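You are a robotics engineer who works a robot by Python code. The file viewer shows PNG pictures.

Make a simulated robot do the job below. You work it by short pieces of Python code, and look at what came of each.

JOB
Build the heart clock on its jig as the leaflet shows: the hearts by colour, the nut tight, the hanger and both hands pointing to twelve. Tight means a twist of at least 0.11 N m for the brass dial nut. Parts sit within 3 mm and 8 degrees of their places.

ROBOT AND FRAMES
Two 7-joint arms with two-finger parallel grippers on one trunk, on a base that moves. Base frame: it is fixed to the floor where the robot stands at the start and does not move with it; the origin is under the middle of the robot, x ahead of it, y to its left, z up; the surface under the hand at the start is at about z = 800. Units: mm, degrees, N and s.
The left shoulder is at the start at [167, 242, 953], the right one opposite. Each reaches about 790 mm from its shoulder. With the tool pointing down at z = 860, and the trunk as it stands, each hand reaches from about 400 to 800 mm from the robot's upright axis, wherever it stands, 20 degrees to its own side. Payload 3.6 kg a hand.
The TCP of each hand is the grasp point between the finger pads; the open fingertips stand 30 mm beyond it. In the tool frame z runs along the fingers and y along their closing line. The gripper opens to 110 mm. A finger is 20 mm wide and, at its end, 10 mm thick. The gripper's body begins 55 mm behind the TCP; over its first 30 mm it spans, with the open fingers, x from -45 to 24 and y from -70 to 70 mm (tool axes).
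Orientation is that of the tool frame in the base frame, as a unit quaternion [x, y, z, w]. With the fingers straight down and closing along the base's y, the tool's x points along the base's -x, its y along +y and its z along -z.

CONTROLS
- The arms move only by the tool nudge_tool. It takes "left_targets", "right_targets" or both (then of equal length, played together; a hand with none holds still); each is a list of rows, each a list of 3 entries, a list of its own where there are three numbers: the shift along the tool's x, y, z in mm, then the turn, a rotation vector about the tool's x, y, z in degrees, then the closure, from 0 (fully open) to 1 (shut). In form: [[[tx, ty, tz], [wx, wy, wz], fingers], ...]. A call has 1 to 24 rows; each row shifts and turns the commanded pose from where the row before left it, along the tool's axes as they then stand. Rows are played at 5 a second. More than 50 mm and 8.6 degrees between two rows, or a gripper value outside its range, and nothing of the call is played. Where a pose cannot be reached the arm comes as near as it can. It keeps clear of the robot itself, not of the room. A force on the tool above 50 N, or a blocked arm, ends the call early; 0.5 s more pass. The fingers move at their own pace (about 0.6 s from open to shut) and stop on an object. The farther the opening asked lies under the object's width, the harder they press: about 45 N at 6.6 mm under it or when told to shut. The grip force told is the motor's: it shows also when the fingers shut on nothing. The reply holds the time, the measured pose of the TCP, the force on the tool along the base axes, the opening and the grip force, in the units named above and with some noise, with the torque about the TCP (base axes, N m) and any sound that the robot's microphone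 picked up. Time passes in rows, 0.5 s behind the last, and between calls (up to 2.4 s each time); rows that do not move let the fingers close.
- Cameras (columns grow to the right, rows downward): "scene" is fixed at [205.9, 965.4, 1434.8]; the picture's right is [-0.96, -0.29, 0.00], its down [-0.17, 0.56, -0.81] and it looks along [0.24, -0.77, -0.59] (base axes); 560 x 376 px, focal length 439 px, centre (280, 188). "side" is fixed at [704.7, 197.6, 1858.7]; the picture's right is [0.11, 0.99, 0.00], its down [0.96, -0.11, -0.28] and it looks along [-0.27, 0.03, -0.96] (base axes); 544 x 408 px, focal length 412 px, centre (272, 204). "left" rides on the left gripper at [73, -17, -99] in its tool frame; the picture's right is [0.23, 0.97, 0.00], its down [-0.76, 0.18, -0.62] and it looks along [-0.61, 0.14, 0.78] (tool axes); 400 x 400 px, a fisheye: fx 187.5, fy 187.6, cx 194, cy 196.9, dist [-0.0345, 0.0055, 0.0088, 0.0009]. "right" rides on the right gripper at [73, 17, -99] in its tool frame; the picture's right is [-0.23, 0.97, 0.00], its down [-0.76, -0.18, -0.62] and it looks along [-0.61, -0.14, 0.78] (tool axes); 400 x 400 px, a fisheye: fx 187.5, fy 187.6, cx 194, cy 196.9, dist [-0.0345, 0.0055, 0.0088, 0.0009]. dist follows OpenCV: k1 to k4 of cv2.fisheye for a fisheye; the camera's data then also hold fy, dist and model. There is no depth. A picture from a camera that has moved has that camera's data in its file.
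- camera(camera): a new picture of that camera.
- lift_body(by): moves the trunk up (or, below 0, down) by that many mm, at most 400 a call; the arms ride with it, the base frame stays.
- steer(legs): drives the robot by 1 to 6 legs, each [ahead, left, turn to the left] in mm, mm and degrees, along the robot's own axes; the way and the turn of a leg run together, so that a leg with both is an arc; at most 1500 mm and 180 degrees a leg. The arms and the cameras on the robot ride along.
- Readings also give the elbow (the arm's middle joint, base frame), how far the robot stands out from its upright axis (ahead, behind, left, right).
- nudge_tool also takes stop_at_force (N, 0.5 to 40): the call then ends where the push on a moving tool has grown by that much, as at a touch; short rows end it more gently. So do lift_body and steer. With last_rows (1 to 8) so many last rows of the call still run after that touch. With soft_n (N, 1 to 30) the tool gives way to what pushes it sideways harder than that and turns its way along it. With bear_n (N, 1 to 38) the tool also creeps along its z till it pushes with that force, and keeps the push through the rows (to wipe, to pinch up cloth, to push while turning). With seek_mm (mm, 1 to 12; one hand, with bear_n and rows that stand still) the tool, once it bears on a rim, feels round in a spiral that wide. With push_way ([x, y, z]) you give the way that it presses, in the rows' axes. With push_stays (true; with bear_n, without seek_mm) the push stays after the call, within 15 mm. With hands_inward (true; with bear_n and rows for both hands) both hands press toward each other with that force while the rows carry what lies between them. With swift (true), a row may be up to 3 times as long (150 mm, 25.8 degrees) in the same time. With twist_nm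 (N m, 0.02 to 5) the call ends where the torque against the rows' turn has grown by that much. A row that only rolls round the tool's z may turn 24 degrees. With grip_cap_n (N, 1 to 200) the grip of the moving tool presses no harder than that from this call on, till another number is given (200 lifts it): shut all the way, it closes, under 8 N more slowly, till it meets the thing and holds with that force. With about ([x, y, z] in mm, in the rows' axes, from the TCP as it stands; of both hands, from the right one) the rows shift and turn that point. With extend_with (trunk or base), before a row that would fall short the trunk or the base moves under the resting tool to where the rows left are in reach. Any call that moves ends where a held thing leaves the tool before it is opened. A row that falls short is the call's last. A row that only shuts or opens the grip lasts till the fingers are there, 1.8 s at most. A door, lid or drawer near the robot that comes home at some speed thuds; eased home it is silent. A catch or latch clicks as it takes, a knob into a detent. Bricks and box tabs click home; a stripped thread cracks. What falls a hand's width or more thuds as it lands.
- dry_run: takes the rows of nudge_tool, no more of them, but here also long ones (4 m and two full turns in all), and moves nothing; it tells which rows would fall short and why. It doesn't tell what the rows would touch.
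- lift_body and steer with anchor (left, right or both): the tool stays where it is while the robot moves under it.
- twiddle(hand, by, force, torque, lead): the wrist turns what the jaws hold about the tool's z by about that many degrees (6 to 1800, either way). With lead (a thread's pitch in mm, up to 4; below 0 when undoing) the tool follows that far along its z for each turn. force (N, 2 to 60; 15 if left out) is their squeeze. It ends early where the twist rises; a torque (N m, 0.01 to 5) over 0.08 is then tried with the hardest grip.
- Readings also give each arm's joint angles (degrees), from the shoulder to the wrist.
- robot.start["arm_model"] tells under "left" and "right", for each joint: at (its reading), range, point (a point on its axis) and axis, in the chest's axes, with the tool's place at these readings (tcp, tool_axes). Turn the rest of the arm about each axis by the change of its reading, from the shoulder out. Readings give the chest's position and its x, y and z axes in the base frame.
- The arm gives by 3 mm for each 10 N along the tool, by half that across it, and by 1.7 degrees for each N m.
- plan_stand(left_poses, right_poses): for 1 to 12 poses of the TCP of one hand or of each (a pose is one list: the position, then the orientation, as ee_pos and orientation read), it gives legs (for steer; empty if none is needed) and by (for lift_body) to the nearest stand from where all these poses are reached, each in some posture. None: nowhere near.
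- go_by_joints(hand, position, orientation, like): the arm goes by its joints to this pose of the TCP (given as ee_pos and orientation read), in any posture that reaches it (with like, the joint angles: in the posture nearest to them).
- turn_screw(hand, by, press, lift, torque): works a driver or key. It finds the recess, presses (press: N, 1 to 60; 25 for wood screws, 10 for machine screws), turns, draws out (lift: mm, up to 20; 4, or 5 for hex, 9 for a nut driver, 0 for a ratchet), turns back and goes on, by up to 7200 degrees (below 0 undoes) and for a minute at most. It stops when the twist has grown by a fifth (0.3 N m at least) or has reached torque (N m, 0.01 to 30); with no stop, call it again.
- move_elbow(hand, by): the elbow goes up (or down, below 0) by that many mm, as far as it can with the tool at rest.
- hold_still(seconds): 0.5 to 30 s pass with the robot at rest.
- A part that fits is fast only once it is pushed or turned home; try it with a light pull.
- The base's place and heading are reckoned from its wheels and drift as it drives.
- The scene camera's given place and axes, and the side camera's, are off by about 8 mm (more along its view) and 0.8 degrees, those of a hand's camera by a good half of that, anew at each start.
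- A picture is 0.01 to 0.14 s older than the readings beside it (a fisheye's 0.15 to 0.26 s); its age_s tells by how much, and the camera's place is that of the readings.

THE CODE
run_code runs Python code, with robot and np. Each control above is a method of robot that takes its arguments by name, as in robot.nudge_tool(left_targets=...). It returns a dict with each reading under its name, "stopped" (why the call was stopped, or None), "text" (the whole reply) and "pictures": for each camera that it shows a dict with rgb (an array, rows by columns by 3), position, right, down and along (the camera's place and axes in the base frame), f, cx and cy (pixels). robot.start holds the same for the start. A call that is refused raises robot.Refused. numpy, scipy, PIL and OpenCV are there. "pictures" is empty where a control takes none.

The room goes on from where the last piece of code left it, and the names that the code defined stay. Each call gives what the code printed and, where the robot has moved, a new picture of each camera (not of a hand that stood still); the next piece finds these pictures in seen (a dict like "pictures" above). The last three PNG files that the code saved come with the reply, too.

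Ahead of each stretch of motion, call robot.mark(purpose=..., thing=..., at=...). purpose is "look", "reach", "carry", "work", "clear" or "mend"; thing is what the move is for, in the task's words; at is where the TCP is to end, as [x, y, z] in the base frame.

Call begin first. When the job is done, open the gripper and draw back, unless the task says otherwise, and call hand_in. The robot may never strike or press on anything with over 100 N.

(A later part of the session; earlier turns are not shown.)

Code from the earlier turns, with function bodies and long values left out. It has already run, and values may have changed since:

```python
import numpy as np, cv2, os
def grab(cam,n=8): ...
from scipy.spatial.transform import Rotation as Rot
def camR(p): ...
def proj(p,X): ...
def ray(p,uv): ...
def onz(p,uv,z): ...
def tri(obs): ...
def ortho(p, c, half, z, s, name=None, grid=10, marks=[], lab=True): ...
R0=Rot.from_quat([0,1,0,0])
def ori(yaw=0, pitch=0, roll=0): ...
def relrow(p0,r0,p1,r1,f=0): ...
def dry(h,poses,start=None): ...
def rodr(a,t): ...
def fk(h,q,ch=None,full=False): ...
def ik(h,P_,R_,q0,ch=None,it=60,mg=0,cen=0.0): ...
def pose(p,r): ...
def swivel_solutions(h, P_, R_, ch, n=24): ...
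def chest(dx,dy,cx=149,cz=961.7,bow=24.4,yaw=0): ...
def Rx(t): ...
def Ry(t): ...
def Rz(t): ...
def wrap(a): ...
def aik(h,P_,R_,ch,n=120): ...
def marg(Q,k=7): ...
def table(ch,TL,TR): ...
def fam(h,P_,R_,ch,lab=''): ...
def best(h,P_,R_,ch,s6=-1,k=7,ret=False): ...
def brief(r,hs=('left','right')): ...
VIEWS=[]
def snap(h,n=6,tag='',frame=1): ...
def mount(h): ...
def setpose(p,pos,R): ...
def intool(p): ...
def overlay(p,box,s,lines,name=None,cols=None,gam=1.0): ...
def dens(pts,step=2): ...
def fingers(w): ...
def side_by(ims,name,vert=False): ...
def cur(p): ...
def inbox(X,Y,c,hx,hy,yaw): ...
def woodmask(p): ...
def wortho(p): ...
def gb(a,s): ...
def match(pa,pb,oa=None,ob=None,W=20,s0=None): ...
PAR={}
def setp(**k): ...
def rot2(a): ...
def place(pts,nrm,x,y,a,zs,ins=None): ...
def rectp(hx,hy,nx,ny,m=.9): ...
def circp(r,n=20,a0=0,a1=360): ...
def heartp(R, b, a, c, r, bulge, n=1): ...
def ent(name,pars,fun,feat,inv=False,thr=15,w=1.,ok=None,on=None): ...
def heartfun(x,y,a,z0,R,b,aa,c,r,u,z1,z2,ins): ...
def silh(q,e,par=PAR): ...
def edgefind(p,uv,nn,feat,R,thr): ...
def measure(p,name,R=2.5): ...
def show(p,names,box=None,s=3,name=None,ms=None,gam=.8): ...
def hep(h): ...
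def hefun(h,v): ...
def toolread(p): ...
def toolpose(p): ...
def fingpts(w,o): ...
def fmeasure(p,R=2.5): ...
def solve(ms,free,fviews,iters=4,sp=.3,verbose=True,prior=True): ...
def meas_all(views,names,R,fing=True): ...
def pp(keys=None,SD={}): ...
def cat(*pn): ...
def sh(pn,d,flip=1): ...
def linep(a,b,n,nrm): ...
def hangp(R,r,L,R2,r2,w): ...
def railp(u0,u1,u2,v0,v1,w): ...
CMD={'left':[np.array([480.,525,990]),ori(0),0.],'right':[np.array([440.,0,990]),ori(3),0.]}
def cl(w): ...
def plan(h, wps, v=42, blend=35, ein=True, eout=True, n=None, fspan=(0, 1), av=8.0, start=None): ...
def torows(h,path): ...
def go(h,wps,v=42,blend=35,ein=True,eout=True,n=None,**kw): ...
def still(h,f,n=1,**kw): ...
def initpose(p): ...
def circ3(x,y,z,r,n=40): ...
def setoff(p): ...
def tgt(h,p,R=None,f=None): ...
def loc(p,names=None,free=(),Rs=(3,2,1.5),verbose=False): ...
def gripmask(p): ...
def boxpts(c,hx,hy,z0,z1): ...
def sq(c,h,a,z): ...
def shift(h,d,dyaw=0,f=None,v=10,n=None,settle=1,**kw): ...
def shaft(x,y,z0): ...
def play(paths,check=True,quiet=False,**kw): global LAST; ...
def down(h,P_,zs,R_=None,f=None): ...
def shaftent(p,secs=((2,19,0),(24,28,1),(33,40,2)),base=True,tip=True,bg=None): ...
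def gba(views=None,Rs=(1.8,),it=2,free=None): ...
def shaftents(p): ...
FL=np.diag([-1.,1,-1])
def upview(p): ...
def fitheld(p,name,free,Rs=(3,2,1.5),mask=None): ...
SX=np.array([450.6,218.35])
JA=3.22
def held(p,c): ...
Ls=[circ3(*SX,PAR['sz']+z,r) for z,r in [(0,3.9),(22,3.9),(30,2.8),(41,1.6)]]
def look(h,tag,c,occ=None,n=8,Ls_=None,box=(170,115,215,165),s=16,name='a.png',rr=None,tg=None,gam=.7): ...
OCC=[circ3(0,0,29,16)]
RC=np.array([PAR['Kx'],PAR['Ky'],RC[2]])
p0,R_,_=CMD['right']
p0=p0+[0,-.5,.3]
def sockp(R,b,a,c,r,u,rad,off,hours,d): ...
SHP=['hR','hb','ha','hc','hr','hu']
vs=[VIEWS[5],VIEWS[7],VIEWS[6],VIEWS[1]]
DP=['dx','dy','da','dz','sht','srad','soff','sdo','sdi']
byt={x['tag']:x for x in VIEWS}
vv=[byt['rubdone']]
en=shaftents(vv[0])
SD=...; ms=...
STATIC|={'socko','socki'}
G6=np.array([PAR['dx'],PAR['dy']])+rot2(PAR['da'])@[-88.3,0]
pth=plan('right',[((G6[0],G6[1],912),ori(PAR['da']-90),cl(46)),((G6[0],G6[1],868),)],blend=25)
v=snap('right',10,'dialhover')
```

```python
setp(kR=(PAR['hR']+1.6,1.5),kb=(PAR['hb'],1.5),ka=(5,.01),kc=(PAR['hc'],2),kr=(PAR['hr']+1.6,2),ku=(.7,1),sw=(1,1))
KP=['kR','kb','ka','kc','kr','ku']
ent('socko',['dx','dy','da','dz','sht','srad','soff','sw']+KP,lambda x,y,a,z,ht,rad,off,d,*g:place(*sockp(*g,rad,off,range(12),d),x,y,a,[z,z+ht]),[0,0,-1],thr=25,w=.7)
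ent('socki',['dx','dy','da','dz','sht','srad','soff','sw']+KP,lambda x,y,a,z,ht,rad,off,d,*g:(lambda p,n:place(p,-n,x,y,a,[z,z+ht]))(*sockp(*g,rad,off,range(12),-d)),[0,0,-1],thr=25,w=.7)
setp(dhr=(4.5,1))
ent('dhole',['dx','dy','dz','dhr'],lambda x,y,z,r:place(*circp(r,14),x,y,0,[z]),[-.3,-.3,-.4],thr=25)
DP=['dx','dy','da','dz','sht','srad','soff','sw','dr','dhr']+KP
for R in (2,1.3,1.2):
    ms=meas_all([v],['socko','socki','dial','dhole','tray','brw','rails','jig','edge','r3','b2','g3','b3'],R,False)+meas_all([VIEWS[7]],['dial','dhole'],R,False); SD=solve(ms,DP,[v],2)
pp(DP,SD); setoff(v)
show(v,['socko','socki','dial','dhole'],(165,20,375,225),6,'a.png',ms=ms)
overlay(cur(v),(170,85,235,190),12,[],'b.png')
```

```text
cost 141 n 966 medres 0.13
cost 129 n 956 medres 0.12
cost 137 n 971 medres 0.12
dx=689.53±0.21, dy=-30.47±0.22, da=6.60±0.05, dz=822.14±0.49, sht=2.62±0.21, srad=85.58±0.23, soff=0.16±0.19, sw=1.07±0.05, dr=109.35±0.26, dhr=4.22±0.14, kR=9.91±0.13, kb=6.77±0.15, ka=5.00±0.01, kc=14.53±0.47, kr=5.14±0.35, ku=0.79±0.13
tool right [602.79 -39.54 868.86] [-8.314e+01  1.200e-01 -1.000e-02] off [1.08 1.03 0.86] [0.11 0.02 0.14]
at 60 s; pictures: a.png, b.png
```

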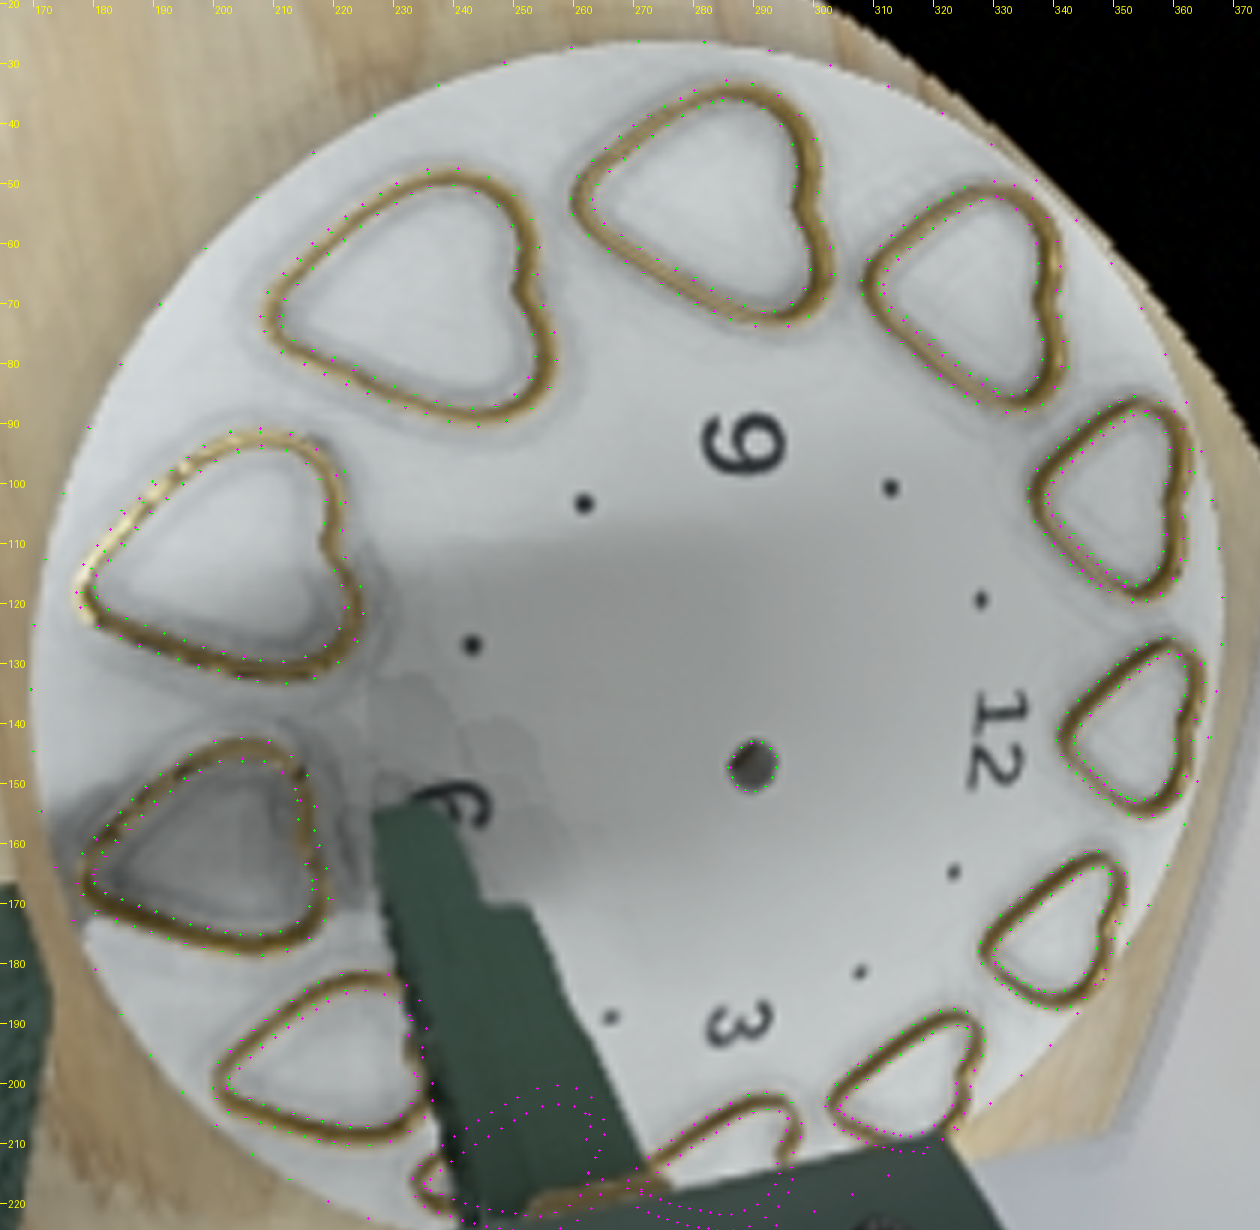

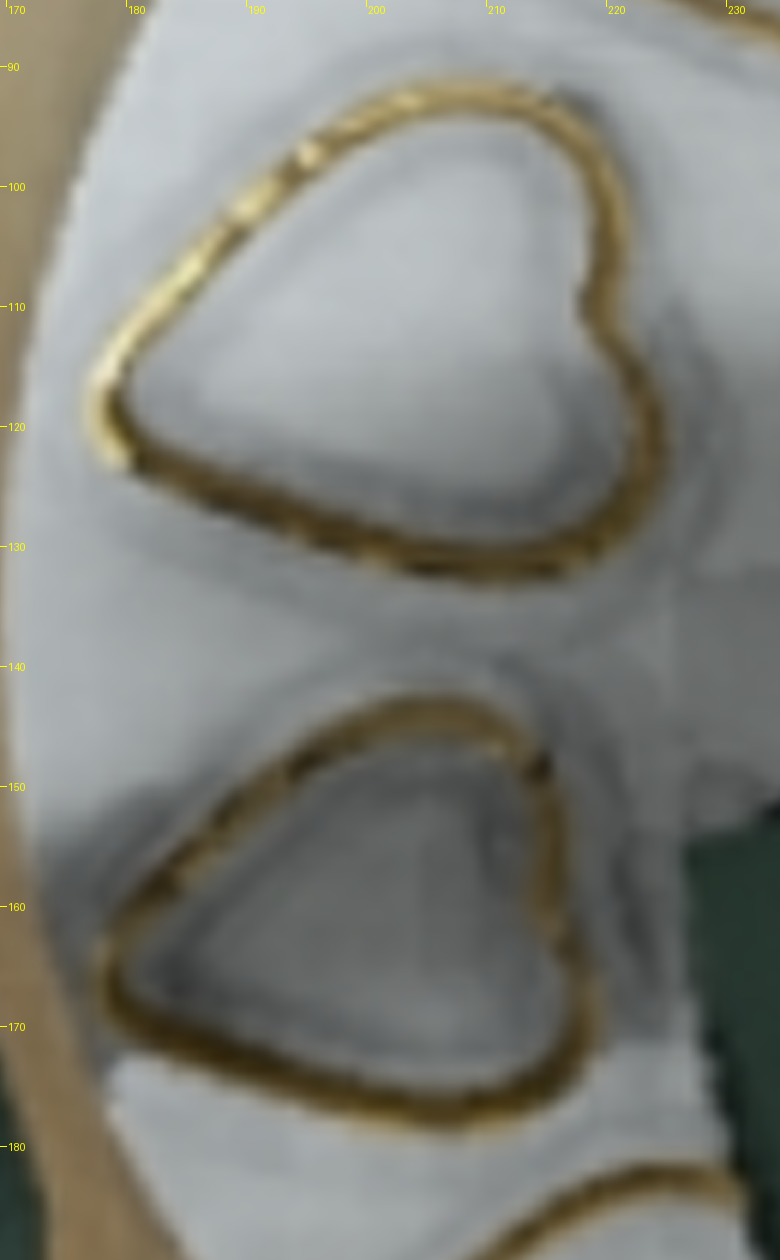

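```python
G6=np.array([PAR['dx'],PAR['dy']])+rot2(PAR['da'])@[-87.8,0]; print(G6)
robot.mark(purpose='reach',thing='dial',at=[G6[0],G6[1],853.3])
p0=np.r_[G6-[.6,.7],0]
r=play({'right':down('right',p0,[863.5,859,856,854.3,853.2,852.2,851.2,850.2],ori(PAR['da']-90-.1),cl(42))},stop_at_force=2)
v=snap('right',8,'dialtouch'); loc(v,[e for e in STATIC]+['dhole'])
print(toolpose(v)[0][:2]-G6)
```

```text
[602.31078128 -40.56547577]
t=62.5 stopped=stopped in row 8 (right hand): the force on the tool changed by as much as was asked; the commanded pose now lies on the row's line, as far along as the tool got
 right p=[601.5, -39.7, 852.1] ypr=[-83.8   0.1   0.2] F=[-0.3, -0.1, 0.8] T=[0.0, -0.01, 0.02] w=43.4 gf=0.1 q=[79, 34, -97, 73, -123, 83, -79]
tool right [599.25 -41.32 851.45] [-8.368e+01 -7.000e-02  4.300e-01] off [-2.46 -0.05 -0.65] [-0.02 -0.44 -0.18]
  vs reading [-2.18 -1.17 -0.79] n 719 med 0.95
[-3.05861338 -0.75016749]
at 63 s; pictures: scene, right, side
```

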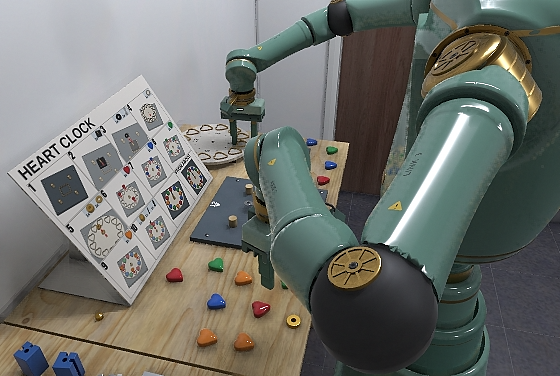

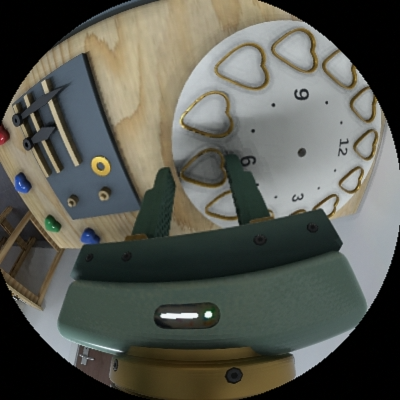

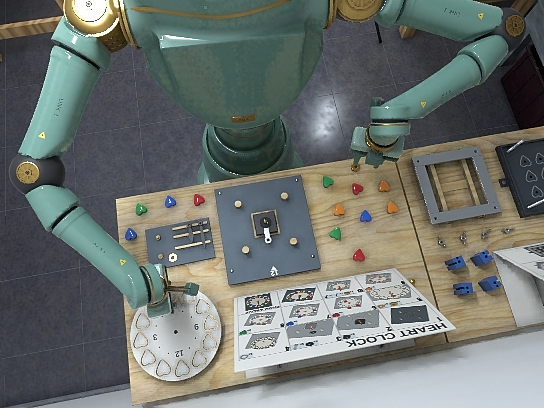

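```python
STATIC-={'socko','socki','dial','dhole'}
setp(Dx=PAR['dx'],Dy=PAR['dy'],Dz=(PAR['dz'],10),Da=(PAR['da'],10),Dp=(0,5),Dq=(0,5))
def tilt(Gn,x,y,z,p,q):
    G,n=Gn; R=Rot.from_euler('xy',[q,p],degrees=True).as_matrix(); c=np.array([x,y,z]); return (G-c)@R.T+c,n
DD=['Dx','Dy','Dz','Da','Dp','Dq']; SK=['sht','srad','soff','sw']+KP
def mkdial(hours=range(12),sfx=''):
    ent('Dso'+sfx,DD+SK,lambda x,y,z,a,p,q,ht,rad,off,d,*g:tilt(place(*sockp(*g,rad,off,hours,d),x,y,a,[z,z+ht]),x,y,z,p,q),[0,0,-1],thr=25,w=.7)
    ent('Dsi'+sfx,DD+SK,lambda x,y,z,a,p,q,ht,rad,off,d,*g:tilt((lambda P_,n:place(P_,-n,x,y,a,[z,z+ht]))(*sockp(*g,rad,off,hours,-d)),x,y,z,p,q),[0,0,-1],thr=25,w=.7)
mkdial()
ent('Dh',DD+['dhr'],lambda x,y,z,a,p,q,r:tilt(place(*circp(r,14),x,y,0,[z]),x,y,z,p,q),[-.3,-.3,-.4],thr=25)
ent('De',DD+['dr','dth'],lambda x,y,z,a,p,q,r,t:tilt(place(*circp(r,72),x,y,0,[z-t,z]),x,y,z,p,q),[-.3,0,1],thr=25,ok=lambda k:k==1)
DE=['Dso','Dsi','Dh','De']
def fitdial(v,names=DE,free=DD,Rs=(3,2,1.5,1.2)):
    for R in Rs:
        ms=meas_all([v],names,R,False); SD=solve(ms,free,[],2,verbose=False)
    pp(free,SD); print('med',np.median(np.abs(np.concatenate([m['r'] for m in ms]))).round(2)); return ms
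loc(v); ms=fitdial(v)
show(v,DE,(150,10,390,225),5.5,'a.png',ms=ms)
```

```text
tool right [602.01 -40.48 852.19] [-83.69   0.09   0.16] off [0.3  0.79 0.09] [ 0.1  -0.15 -0.19]
  vs reading [ 0.58 -0.34 -0.04] n 231 med 0.41
Dx=692.71±0.06, Dy=-29.73±0.05, Dz=821.70±0.09, Da=6.60±0.04, Dp=0.06±0.06, Dq=-0.08±0.11
med 0.47
at 63 s; pictures: a.png
```

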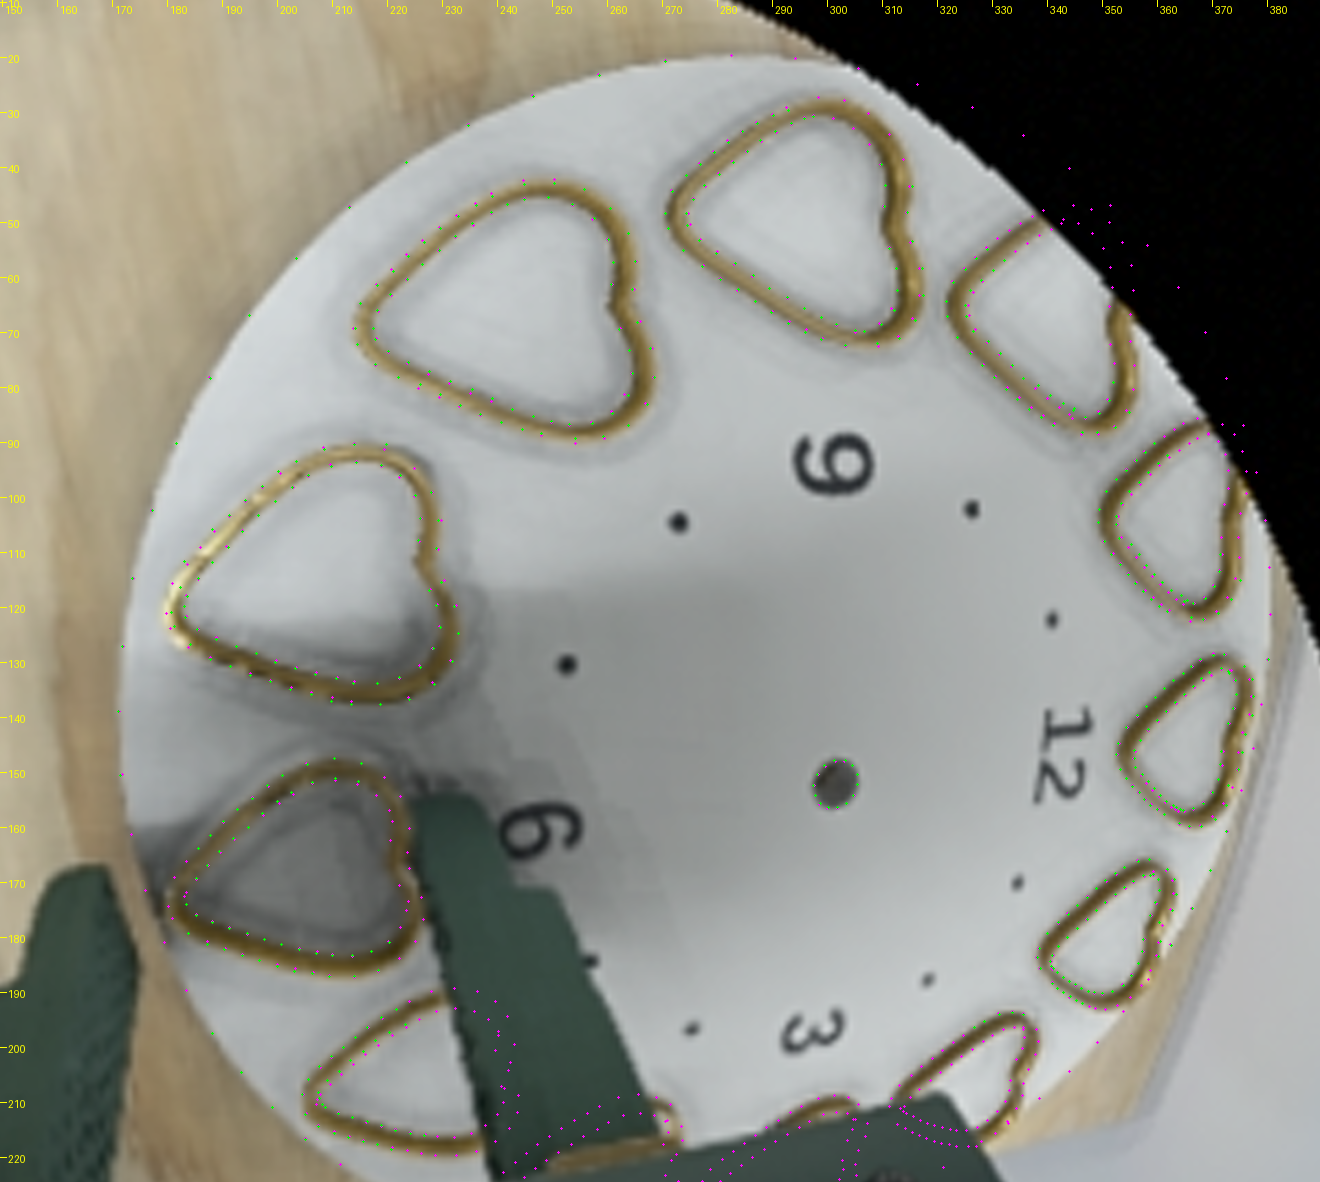

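```python
G6=np.array([PAR['Dx'],PAR['Dy']])+rot2(PAR['Da'])@[-87.8,0]; tp,tr=toolpose(v); d=np.r_[G6-tp[:2],0]; print(d)
p0,R_,_=CMD['right']; d=d*[.85,.6,0]
r=play({'right':[(p0+d*.5,R_,cl(40)),(p0+d,R_,cl(37)),(p0+d,R_,cl(37)),(p0+d,R_,1.)]},check=False,grip_cap_n=30)
v=snap('right',8,'dialgrip'); loc(v); ms=fitdial(v)
show(v,DE,(150,110,310,215),8,'a.png',ms=ms)
```

```text
[3.4769376  0.65208869 0.        ]
t=63.6 stopped=None
 right p=[604.2, -41.0, 853.5] ypr=[-83.5   0.1  -0.1] F=[-1.8, -0.6, 0.5] T=[0.01, 0.03, 0.01] w=36.9 gf=27.8 q=[79, 34, -97, 72, -123, 83, -79]
tool right [604.82 -41.08 852.18] [-8.362e+01  9.000e-02  1.000e-02] off [ 0.15 -0.2   0.08] [ 0.09  0.   -0.12]
  vs reading [ 0.46  1.17 -0.7 ] n 230 med 0.4
Dx=692.57±0.06, Dy=-30.06±0.05, Dz=821.58±0.09, Da=6.72±0.04, Dp=0.10±0.07, Dq=-0.09±0.11
med 0.49
at 64 s; pictures: scene, right, side, a.png
```

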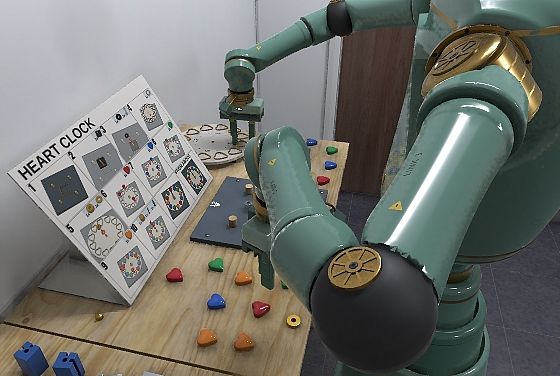

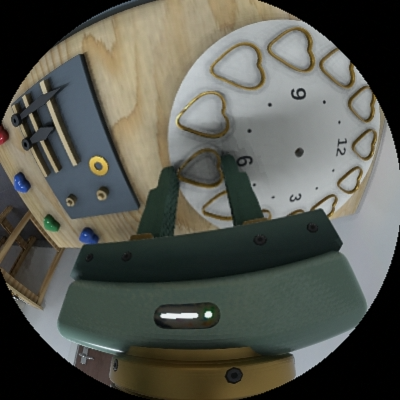

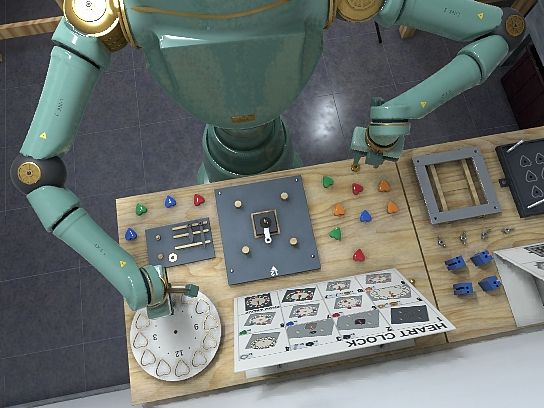

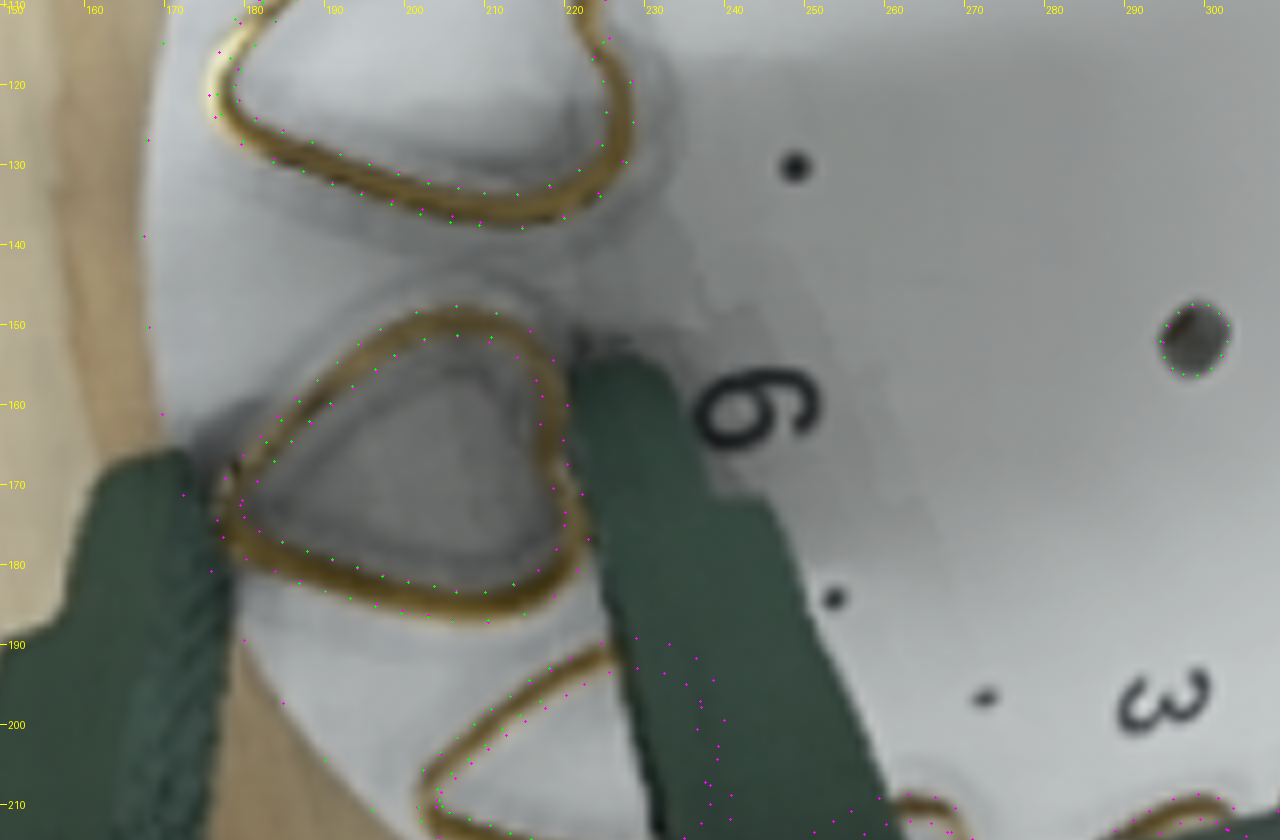

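```python
robot.mark(purpose='carry',thing='dial',at=[363,214,871])
def dial_in_tool(v):
    tp,tr=toolpose(v); c=FL@tr.inv().apply(np.array([PAR['Dx'],PAR['Dy'],PAR['Dz']])-tp)
    Rd=Rot.from_euler('xy',[PAR['Dq'],PAR['Dp']],degrees=True)*Rot.from_euler('z',PAR['Da'],degrees=True)
    print('dial in tool',c.round(2),((tr*R0.inv()).inv()*Rd).as_euler('ZYX',degrees=True).round(2)); return c,tr.inv()*Rd
dial_in_tool(v)
r=shift('right',[0,0,8],v=3,settle=2)
v=snap('right',8,'diallift'); loc(v); PAR['Dz']+=6; ms=fitdial(v,Rs=(5,4,3,2,1.3)); dial_in_tool(v)
show(v,DE,(150,10,390,225),4,'a.png',ms=ms)
```

```text
dial in tool [ -1.15  88.43 -30.62] [90.34  0.12 -0.16]
t=64.9 stopped=None
 right p=[604.5, -41.1, 860.1] ypr=[-83.5   0.1  -0.4] F=[0.3, 0.3, -2.1] T=[-0.04, 0.2, -0.02] w=36.9 gf=27.6 q=[80, 34, -97, 72, -122, 84, -80]
tool right [605.27 -41.43 859.63] [-83.6    0.09  -0.42] off [ 0.6  -0.55 -0.47] [ 0.04  0.43 -0.1 ]
  vs reading [ 0.79  0.29 -0.  ] n 252 med 0.41
Dx=692.74±0.06, Dy=-30.43±0.05, Dz=828.32±0.09, Da=6.74±0.04, Dp=0.54±0.07, Dq=-0.15±0.11
med 0.44
dial in tool [ -1.13  88.38 -30.65] [90.34  0.13 -0.17]
at 65 s; pictures: scene, right, side, a.png
```

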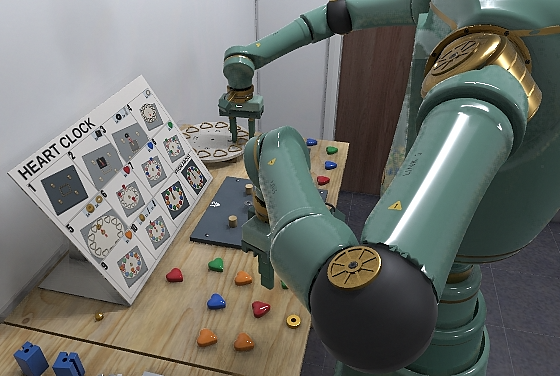

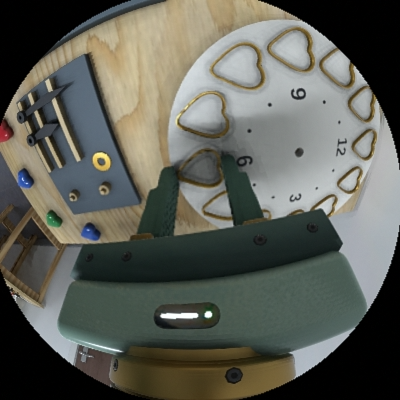

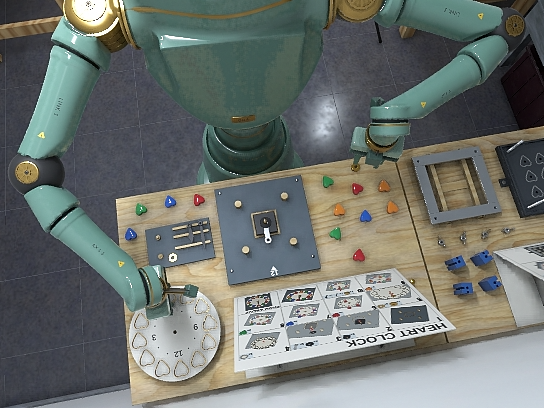

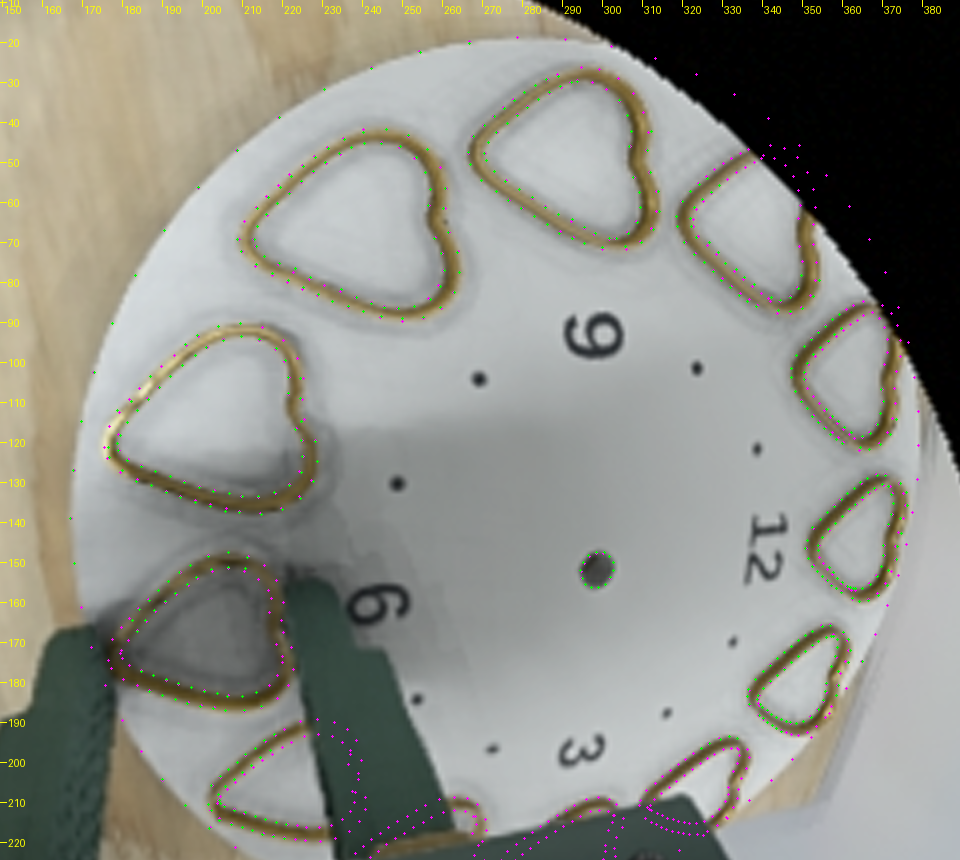

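```python
DC,DR=dial_in_tool(v); SX=np.array([450.7,219.0])
RD=Rot.from_euler('y',-.5,degrees=True)*ori(JA-90.34)
T=SX-(ori(JA-90.34).apply(FL@DC))[:2]; print(T)
p0=CMD['right'][0]
pth=plan('right',[((p0[0]-5,p0[1],900),),((435,-32,922),),((T[0],T[1],922),RD),((T[0],T[1],913),)],v=36,blend=[25,70,6])
print(len(pth))
r=play({'right':pth+[pth[-1]]})
def dialocc(c): return [np.vstack([circ3(*(FL@c)[:2],z,112,48) for z in (27,40)])]
v=snap('right',8,'dialabove'); v['occ']=dialocc(DC); loc(v)
c=held(v,DC); setp(Dx=c[0],Dy=c[1],Dz=c[2],Da=(JA,10),Dp=(0,5),Dq=(0,5)); v['occ']=[];v.pop('gm'); ms=fitdial(v); dial_in_tool(v); v['occ']=dialocc(DC)
show(v,list(STATIC)+DE,(0,0,400,250),3.5,'a.png',ms=v['ms'])
```

```text
dial in tool [ -1.13  88.38 -30.65] [90.34  0.13 -0.17]
[362.48508755 213.42576583]
15
t=68.3 stopped=None
 right p=[361.4, 212.7, 913.2] ypr=[-86.9   0.2   0.4] F=[0.6, -0.2, -2.4] T=[0.02, 0.21, -0.01] w=36.9 gf=28.2 q=[79, 10, -99, 114, -144, 104, -19]
tool right [361.57 212.53 913.16] [-86.8    0.2    0.42] off [-0.91 -0.89  0.16] [0.22 0.09 0.32]
  vs reading [ 0.49  0.27 -0.06] n 31 med 0.66
Dx=449.87±0.07, Dy=218.70±0.05, Dz=882.93±0.09, Da=3.56±0.04, Dp=-0.28±0.07, Dq=-0.16±0.11
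med 0.52
dial in tool [ -1.13  88.28 -30.88] [90.36  0.14 -0.37]
at 68 s; pictures: scene, right, side, a.png
```

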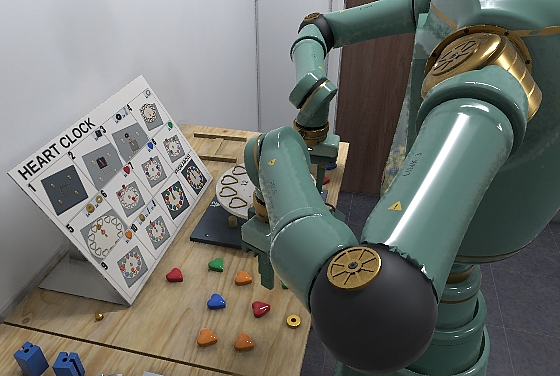

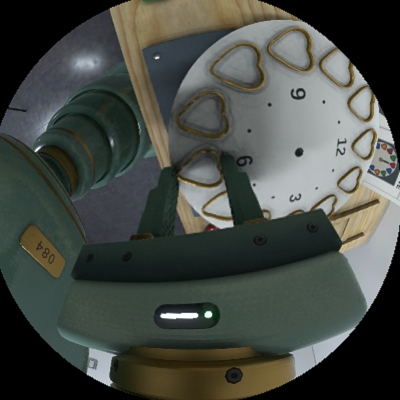

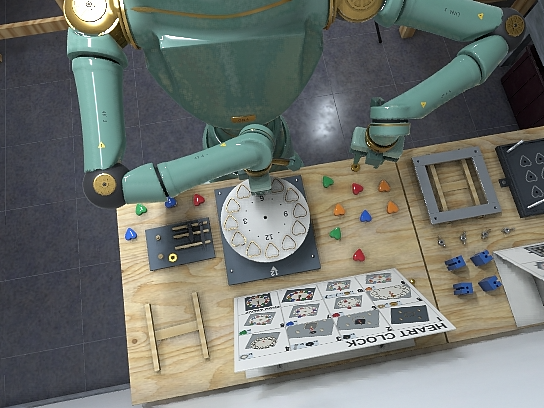

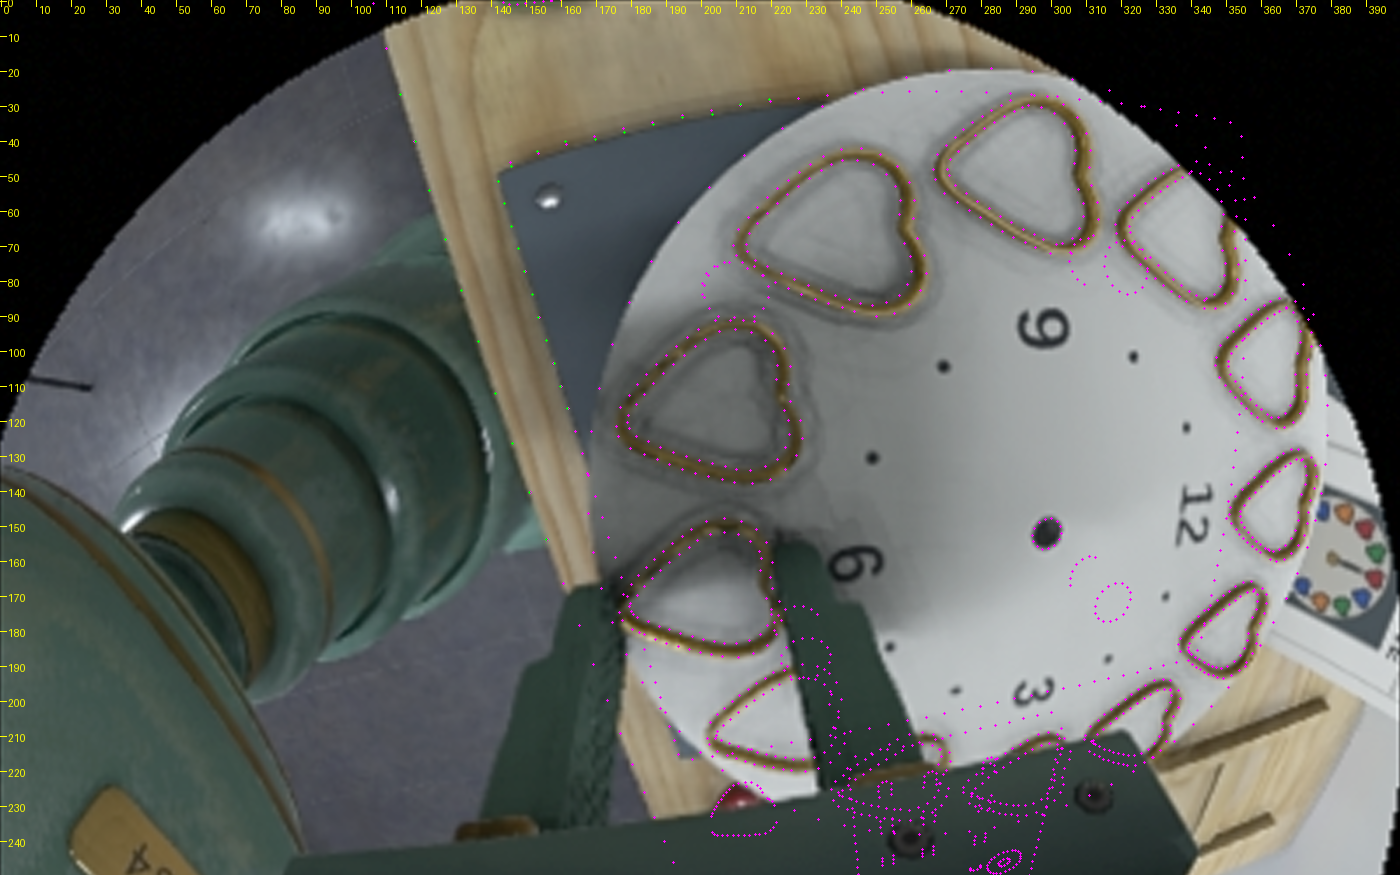

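```python
sd=grab('side',3); sd.update(pose=VIEWS[7]['pose'],cam='side',id=-1); keep={k:PAR[k] for k in DD}
fitdial(sd,['Dh','De'],['Dx','Dy']); PAR.update(keep)
R1=Rot.from_euler('y',.15,degrees=True)*Rot.from_euler('z',-.15,degrees=True)*CMD['right'][1]
p0=CMD['right'][0]+[.5,.45,0]
r=play({'right':down('right',p0,[910,907,904,900,896,893,891,890,890],R1)},stop_at_force=2)
def dialcheck(tag):
    v=snap('right',8,tag); v['occ']=dialocc(DC); loc(v)
    c=held(v,DC); setp(Dx=c[0],Dy=c[1],Dz=c[2],Da=(JA,10),Dp=(0,5),Dq=(0,5)); v['occ']=[];v.pop('gm'); ms=fitdial(v,['Dso','Dsi','De']); dial_in_tool(v); v['occ']=dialocc(DC)
    Ls=[circ3(*SX,PAR['sz']+z,r) for z,r in [(22,3.9),(30,2.8),(41,1.6)]]
    overlay(cur(v),(280,135,325,180),16,Ls+[circ3(PAR['Dx'],PAR['Dy'],PAR['Dz'],4.4)],'a.png'); return v
v=dialcheck('dialpin')
```

```text
Dx=450.36±0.55, Dy=219.11±0.40
med 0.5
t=70.4 stopped=None
 right p=[361.7, 214.4, 889.6] ypr=[-87.4  -0.1   0.7] F=[0.0, -0.2, -2.6] T=[-0.03, 0.22, 0.06] w=36.9 gf=27.8 q=[76, 9, -100, 112, -147, 104, -20]
tool right [362.46 214.8  889.36] [-87.33  -0.12   0.75] off [-0.52  0.92 -0.64] [-0.08 -0.4  -0.06]
  vs reading [ 0.73  0.49 -0.08] n 33 med 0.55
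Dx=451.00±0.07, Dy=219.95±0.05, Dz=859.64±0.09, Da=3.03±0.04, Dp=-0.63±0.07, Dq=-0.48±0.11
med 0.56
dial in tool [ -1.09  88.28 -30.87] [90.36  0.15 -0.39]
at 70 s; pictures: scene, right, side, a.png
```

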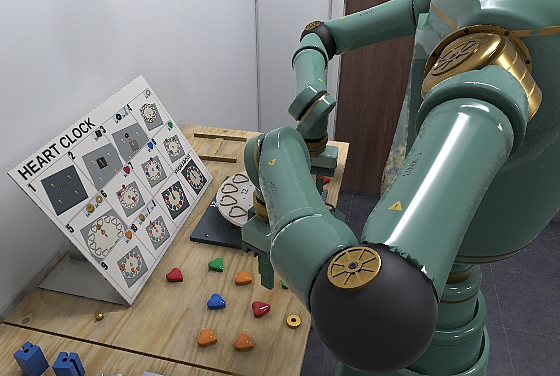

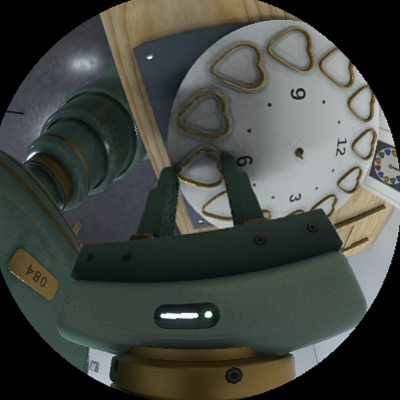

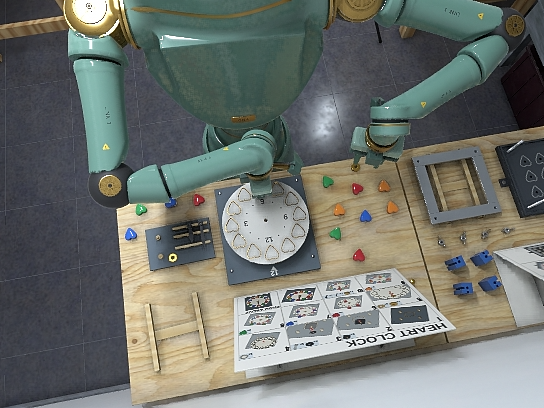

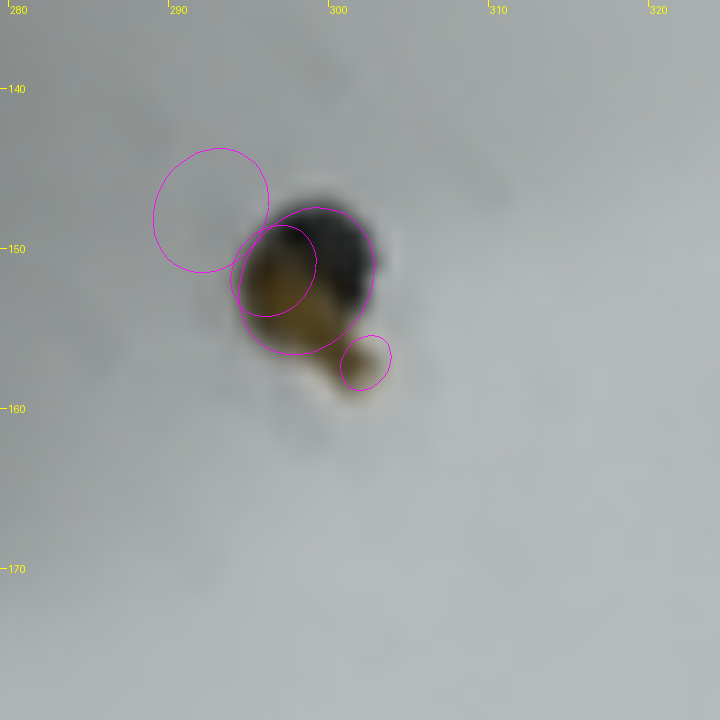

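```python
def about(h,c_up,dR,d=(0,0,0)):
    p,R,f=CMD[h]; c=p+R.apply(FL@np.array(c_up)); R2=dR*R; return c+np.array(d,float)-R2.apply(FL@np.array(c_up)),R2
p1,R1=about('right',DC,Rot.from_euler('xy',[.3,.45],degrees=True),(-.4,-.75,0))
r=play({'right':down('right',p1,p1[2]-np.array([.5,2,4,6,9,12,15,17,18.3,19.5,20.5,21.5,22.5]),R1)},stop_at_force=3.5)
v=dialcheck('dialdown')
```

```text
t=73.5 stopped=stopped in row 13 (right hand): the force on the tool changed by as much as was asked; the commanded pose now lies on the row's line, as far along as the tool got
 right p=[361.5, 212.8, 869.5] ypr=[-87.2   0.2   0.1] F=[-0.3, 0.2, -2.2] T=[-0.01, 0.23, -0.01] w=36.9 gf=28.1 q=[74, 10, -102, 110, -148, 101, -20]
tool right [361.97 213.39 870.43] [-87.28   0.29   0.18] off [-0.85  0.43  0.93] [-0.01 -0.26 -0.01]
  vs reading [0.61 0.93 0.06] n 36 med 0.47
Dx=450.18±0.07, Dy=218.80±0.05, Dz=839.83±0.09, Da=3.04±0.04, Dp=0.00±0.07, Dq=0.00±0.11
med 0.56
dial in tool [ -1.07  88.27 -30.88] [90.33  0.18 -0.28]
at 74 s; pictures: scene, right, side, a.png
```

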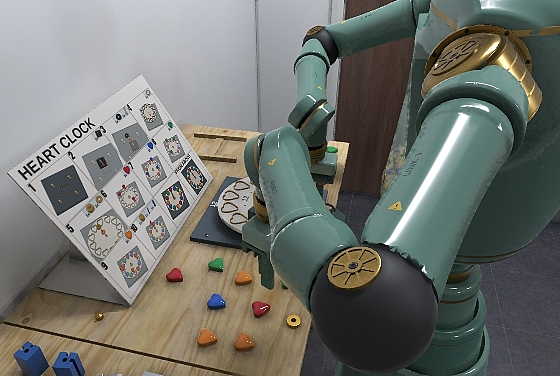

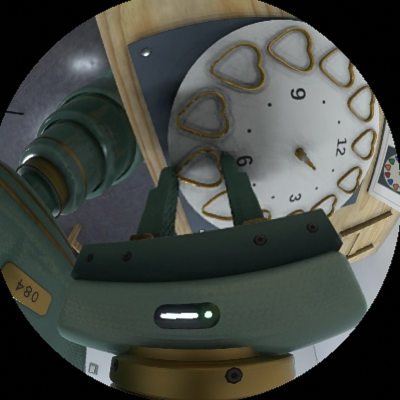

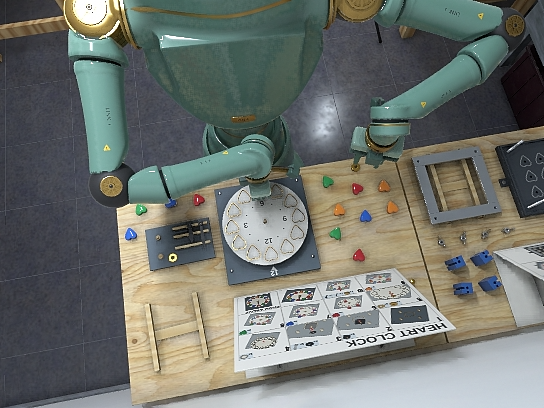

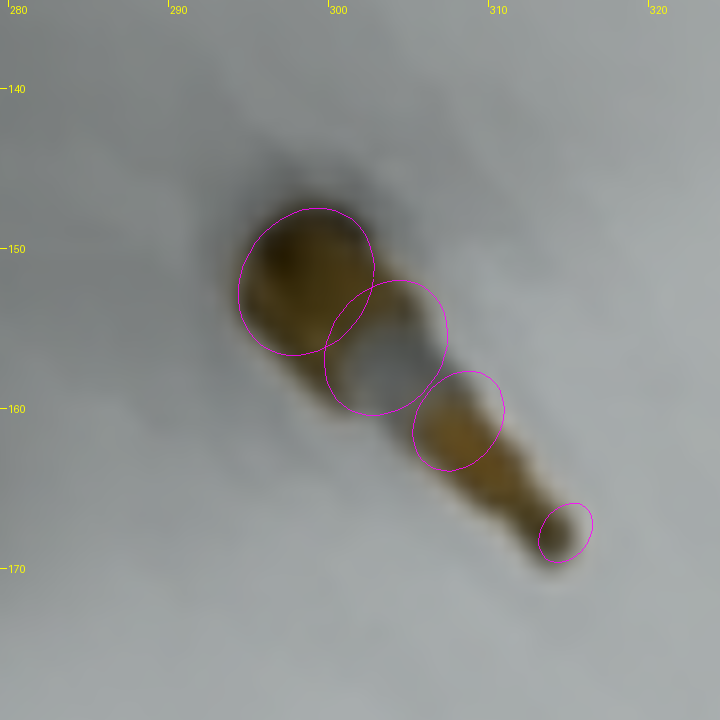

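```python
robot.mark(purpose='clear',thing='dial',at=[375,200,915])
p0,R_,_=CMD['right']
r=play({'right':[(p0+[0,0,-.7],R_,1.),(p0+[0,0,-.7],R_,cl(38)),(p0+[0,0,-.3],R_,cl(43))]},check=False)
pth=plan('right',[((p0[0],p0[1],915),None,cl(44)),((450,110,925),ori(-45),cl(36))],blend=25)
r=play({'right':pth+[pth[-1]]})
STATIC-={'post%d'%i for i in range(4)}|{'postb%d'%i for i in range(4)}
v=snap('right',8,'dialdone')
setp(Dx=450.2,Dy=218.8,Dz=(839.5,3),Da=(3.04,10),Dp=(0,.1),Dq=(0,.1))
STATIC|={'Dso','Dsi','De'}
def wocc(v,pts_list):
    initpose(v); tp,tr=toolpose(v); return [tr.inv().apply(P_-tp) for P_ in pts_list]
ms=loc(v,free=['Dx','Dy','Da','Dz'])
show(v,STATIC,(0,0,400,250),3.5,'a.png',ms=ms)
```

```text
t=74.4 stopped=None
 right p=[363.5, 213.2, 871.1] ypr=[-87.2   0.3   0. ] F=[0.1, -0.9, 1.4] T=[-0.04, 0.06, 0.0] w=43.6 gf=0.5 q=[74, 10, -101, 110, -147, 101, -20]
t=76.7 stopped=None
 right p=[450.8, 111.6, 927.5] ypr=[-45.    0.1   0.1] F=[-0.3, -0.7, -0.5] T=[-0.01, 0.0, 0.0] w=36.9 gf=0.0 q=[90, 27, -104, 112, -128, 91, -75]
tool right [450.67 112.04 926.65] [-44.96   0.2    0.14] off [0.67 2.04 1.65] [0.24 0.04 0.04]
  vs reading [ 0.79  1.46 -0.3 ] n 793 med 0.43
Dx=451.21±0.14, Dy=218.12±0.15, Da=2.89±0.05, Dz=840.72±0.21
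at 77 s; pictures: scene, right, side, a.png
```

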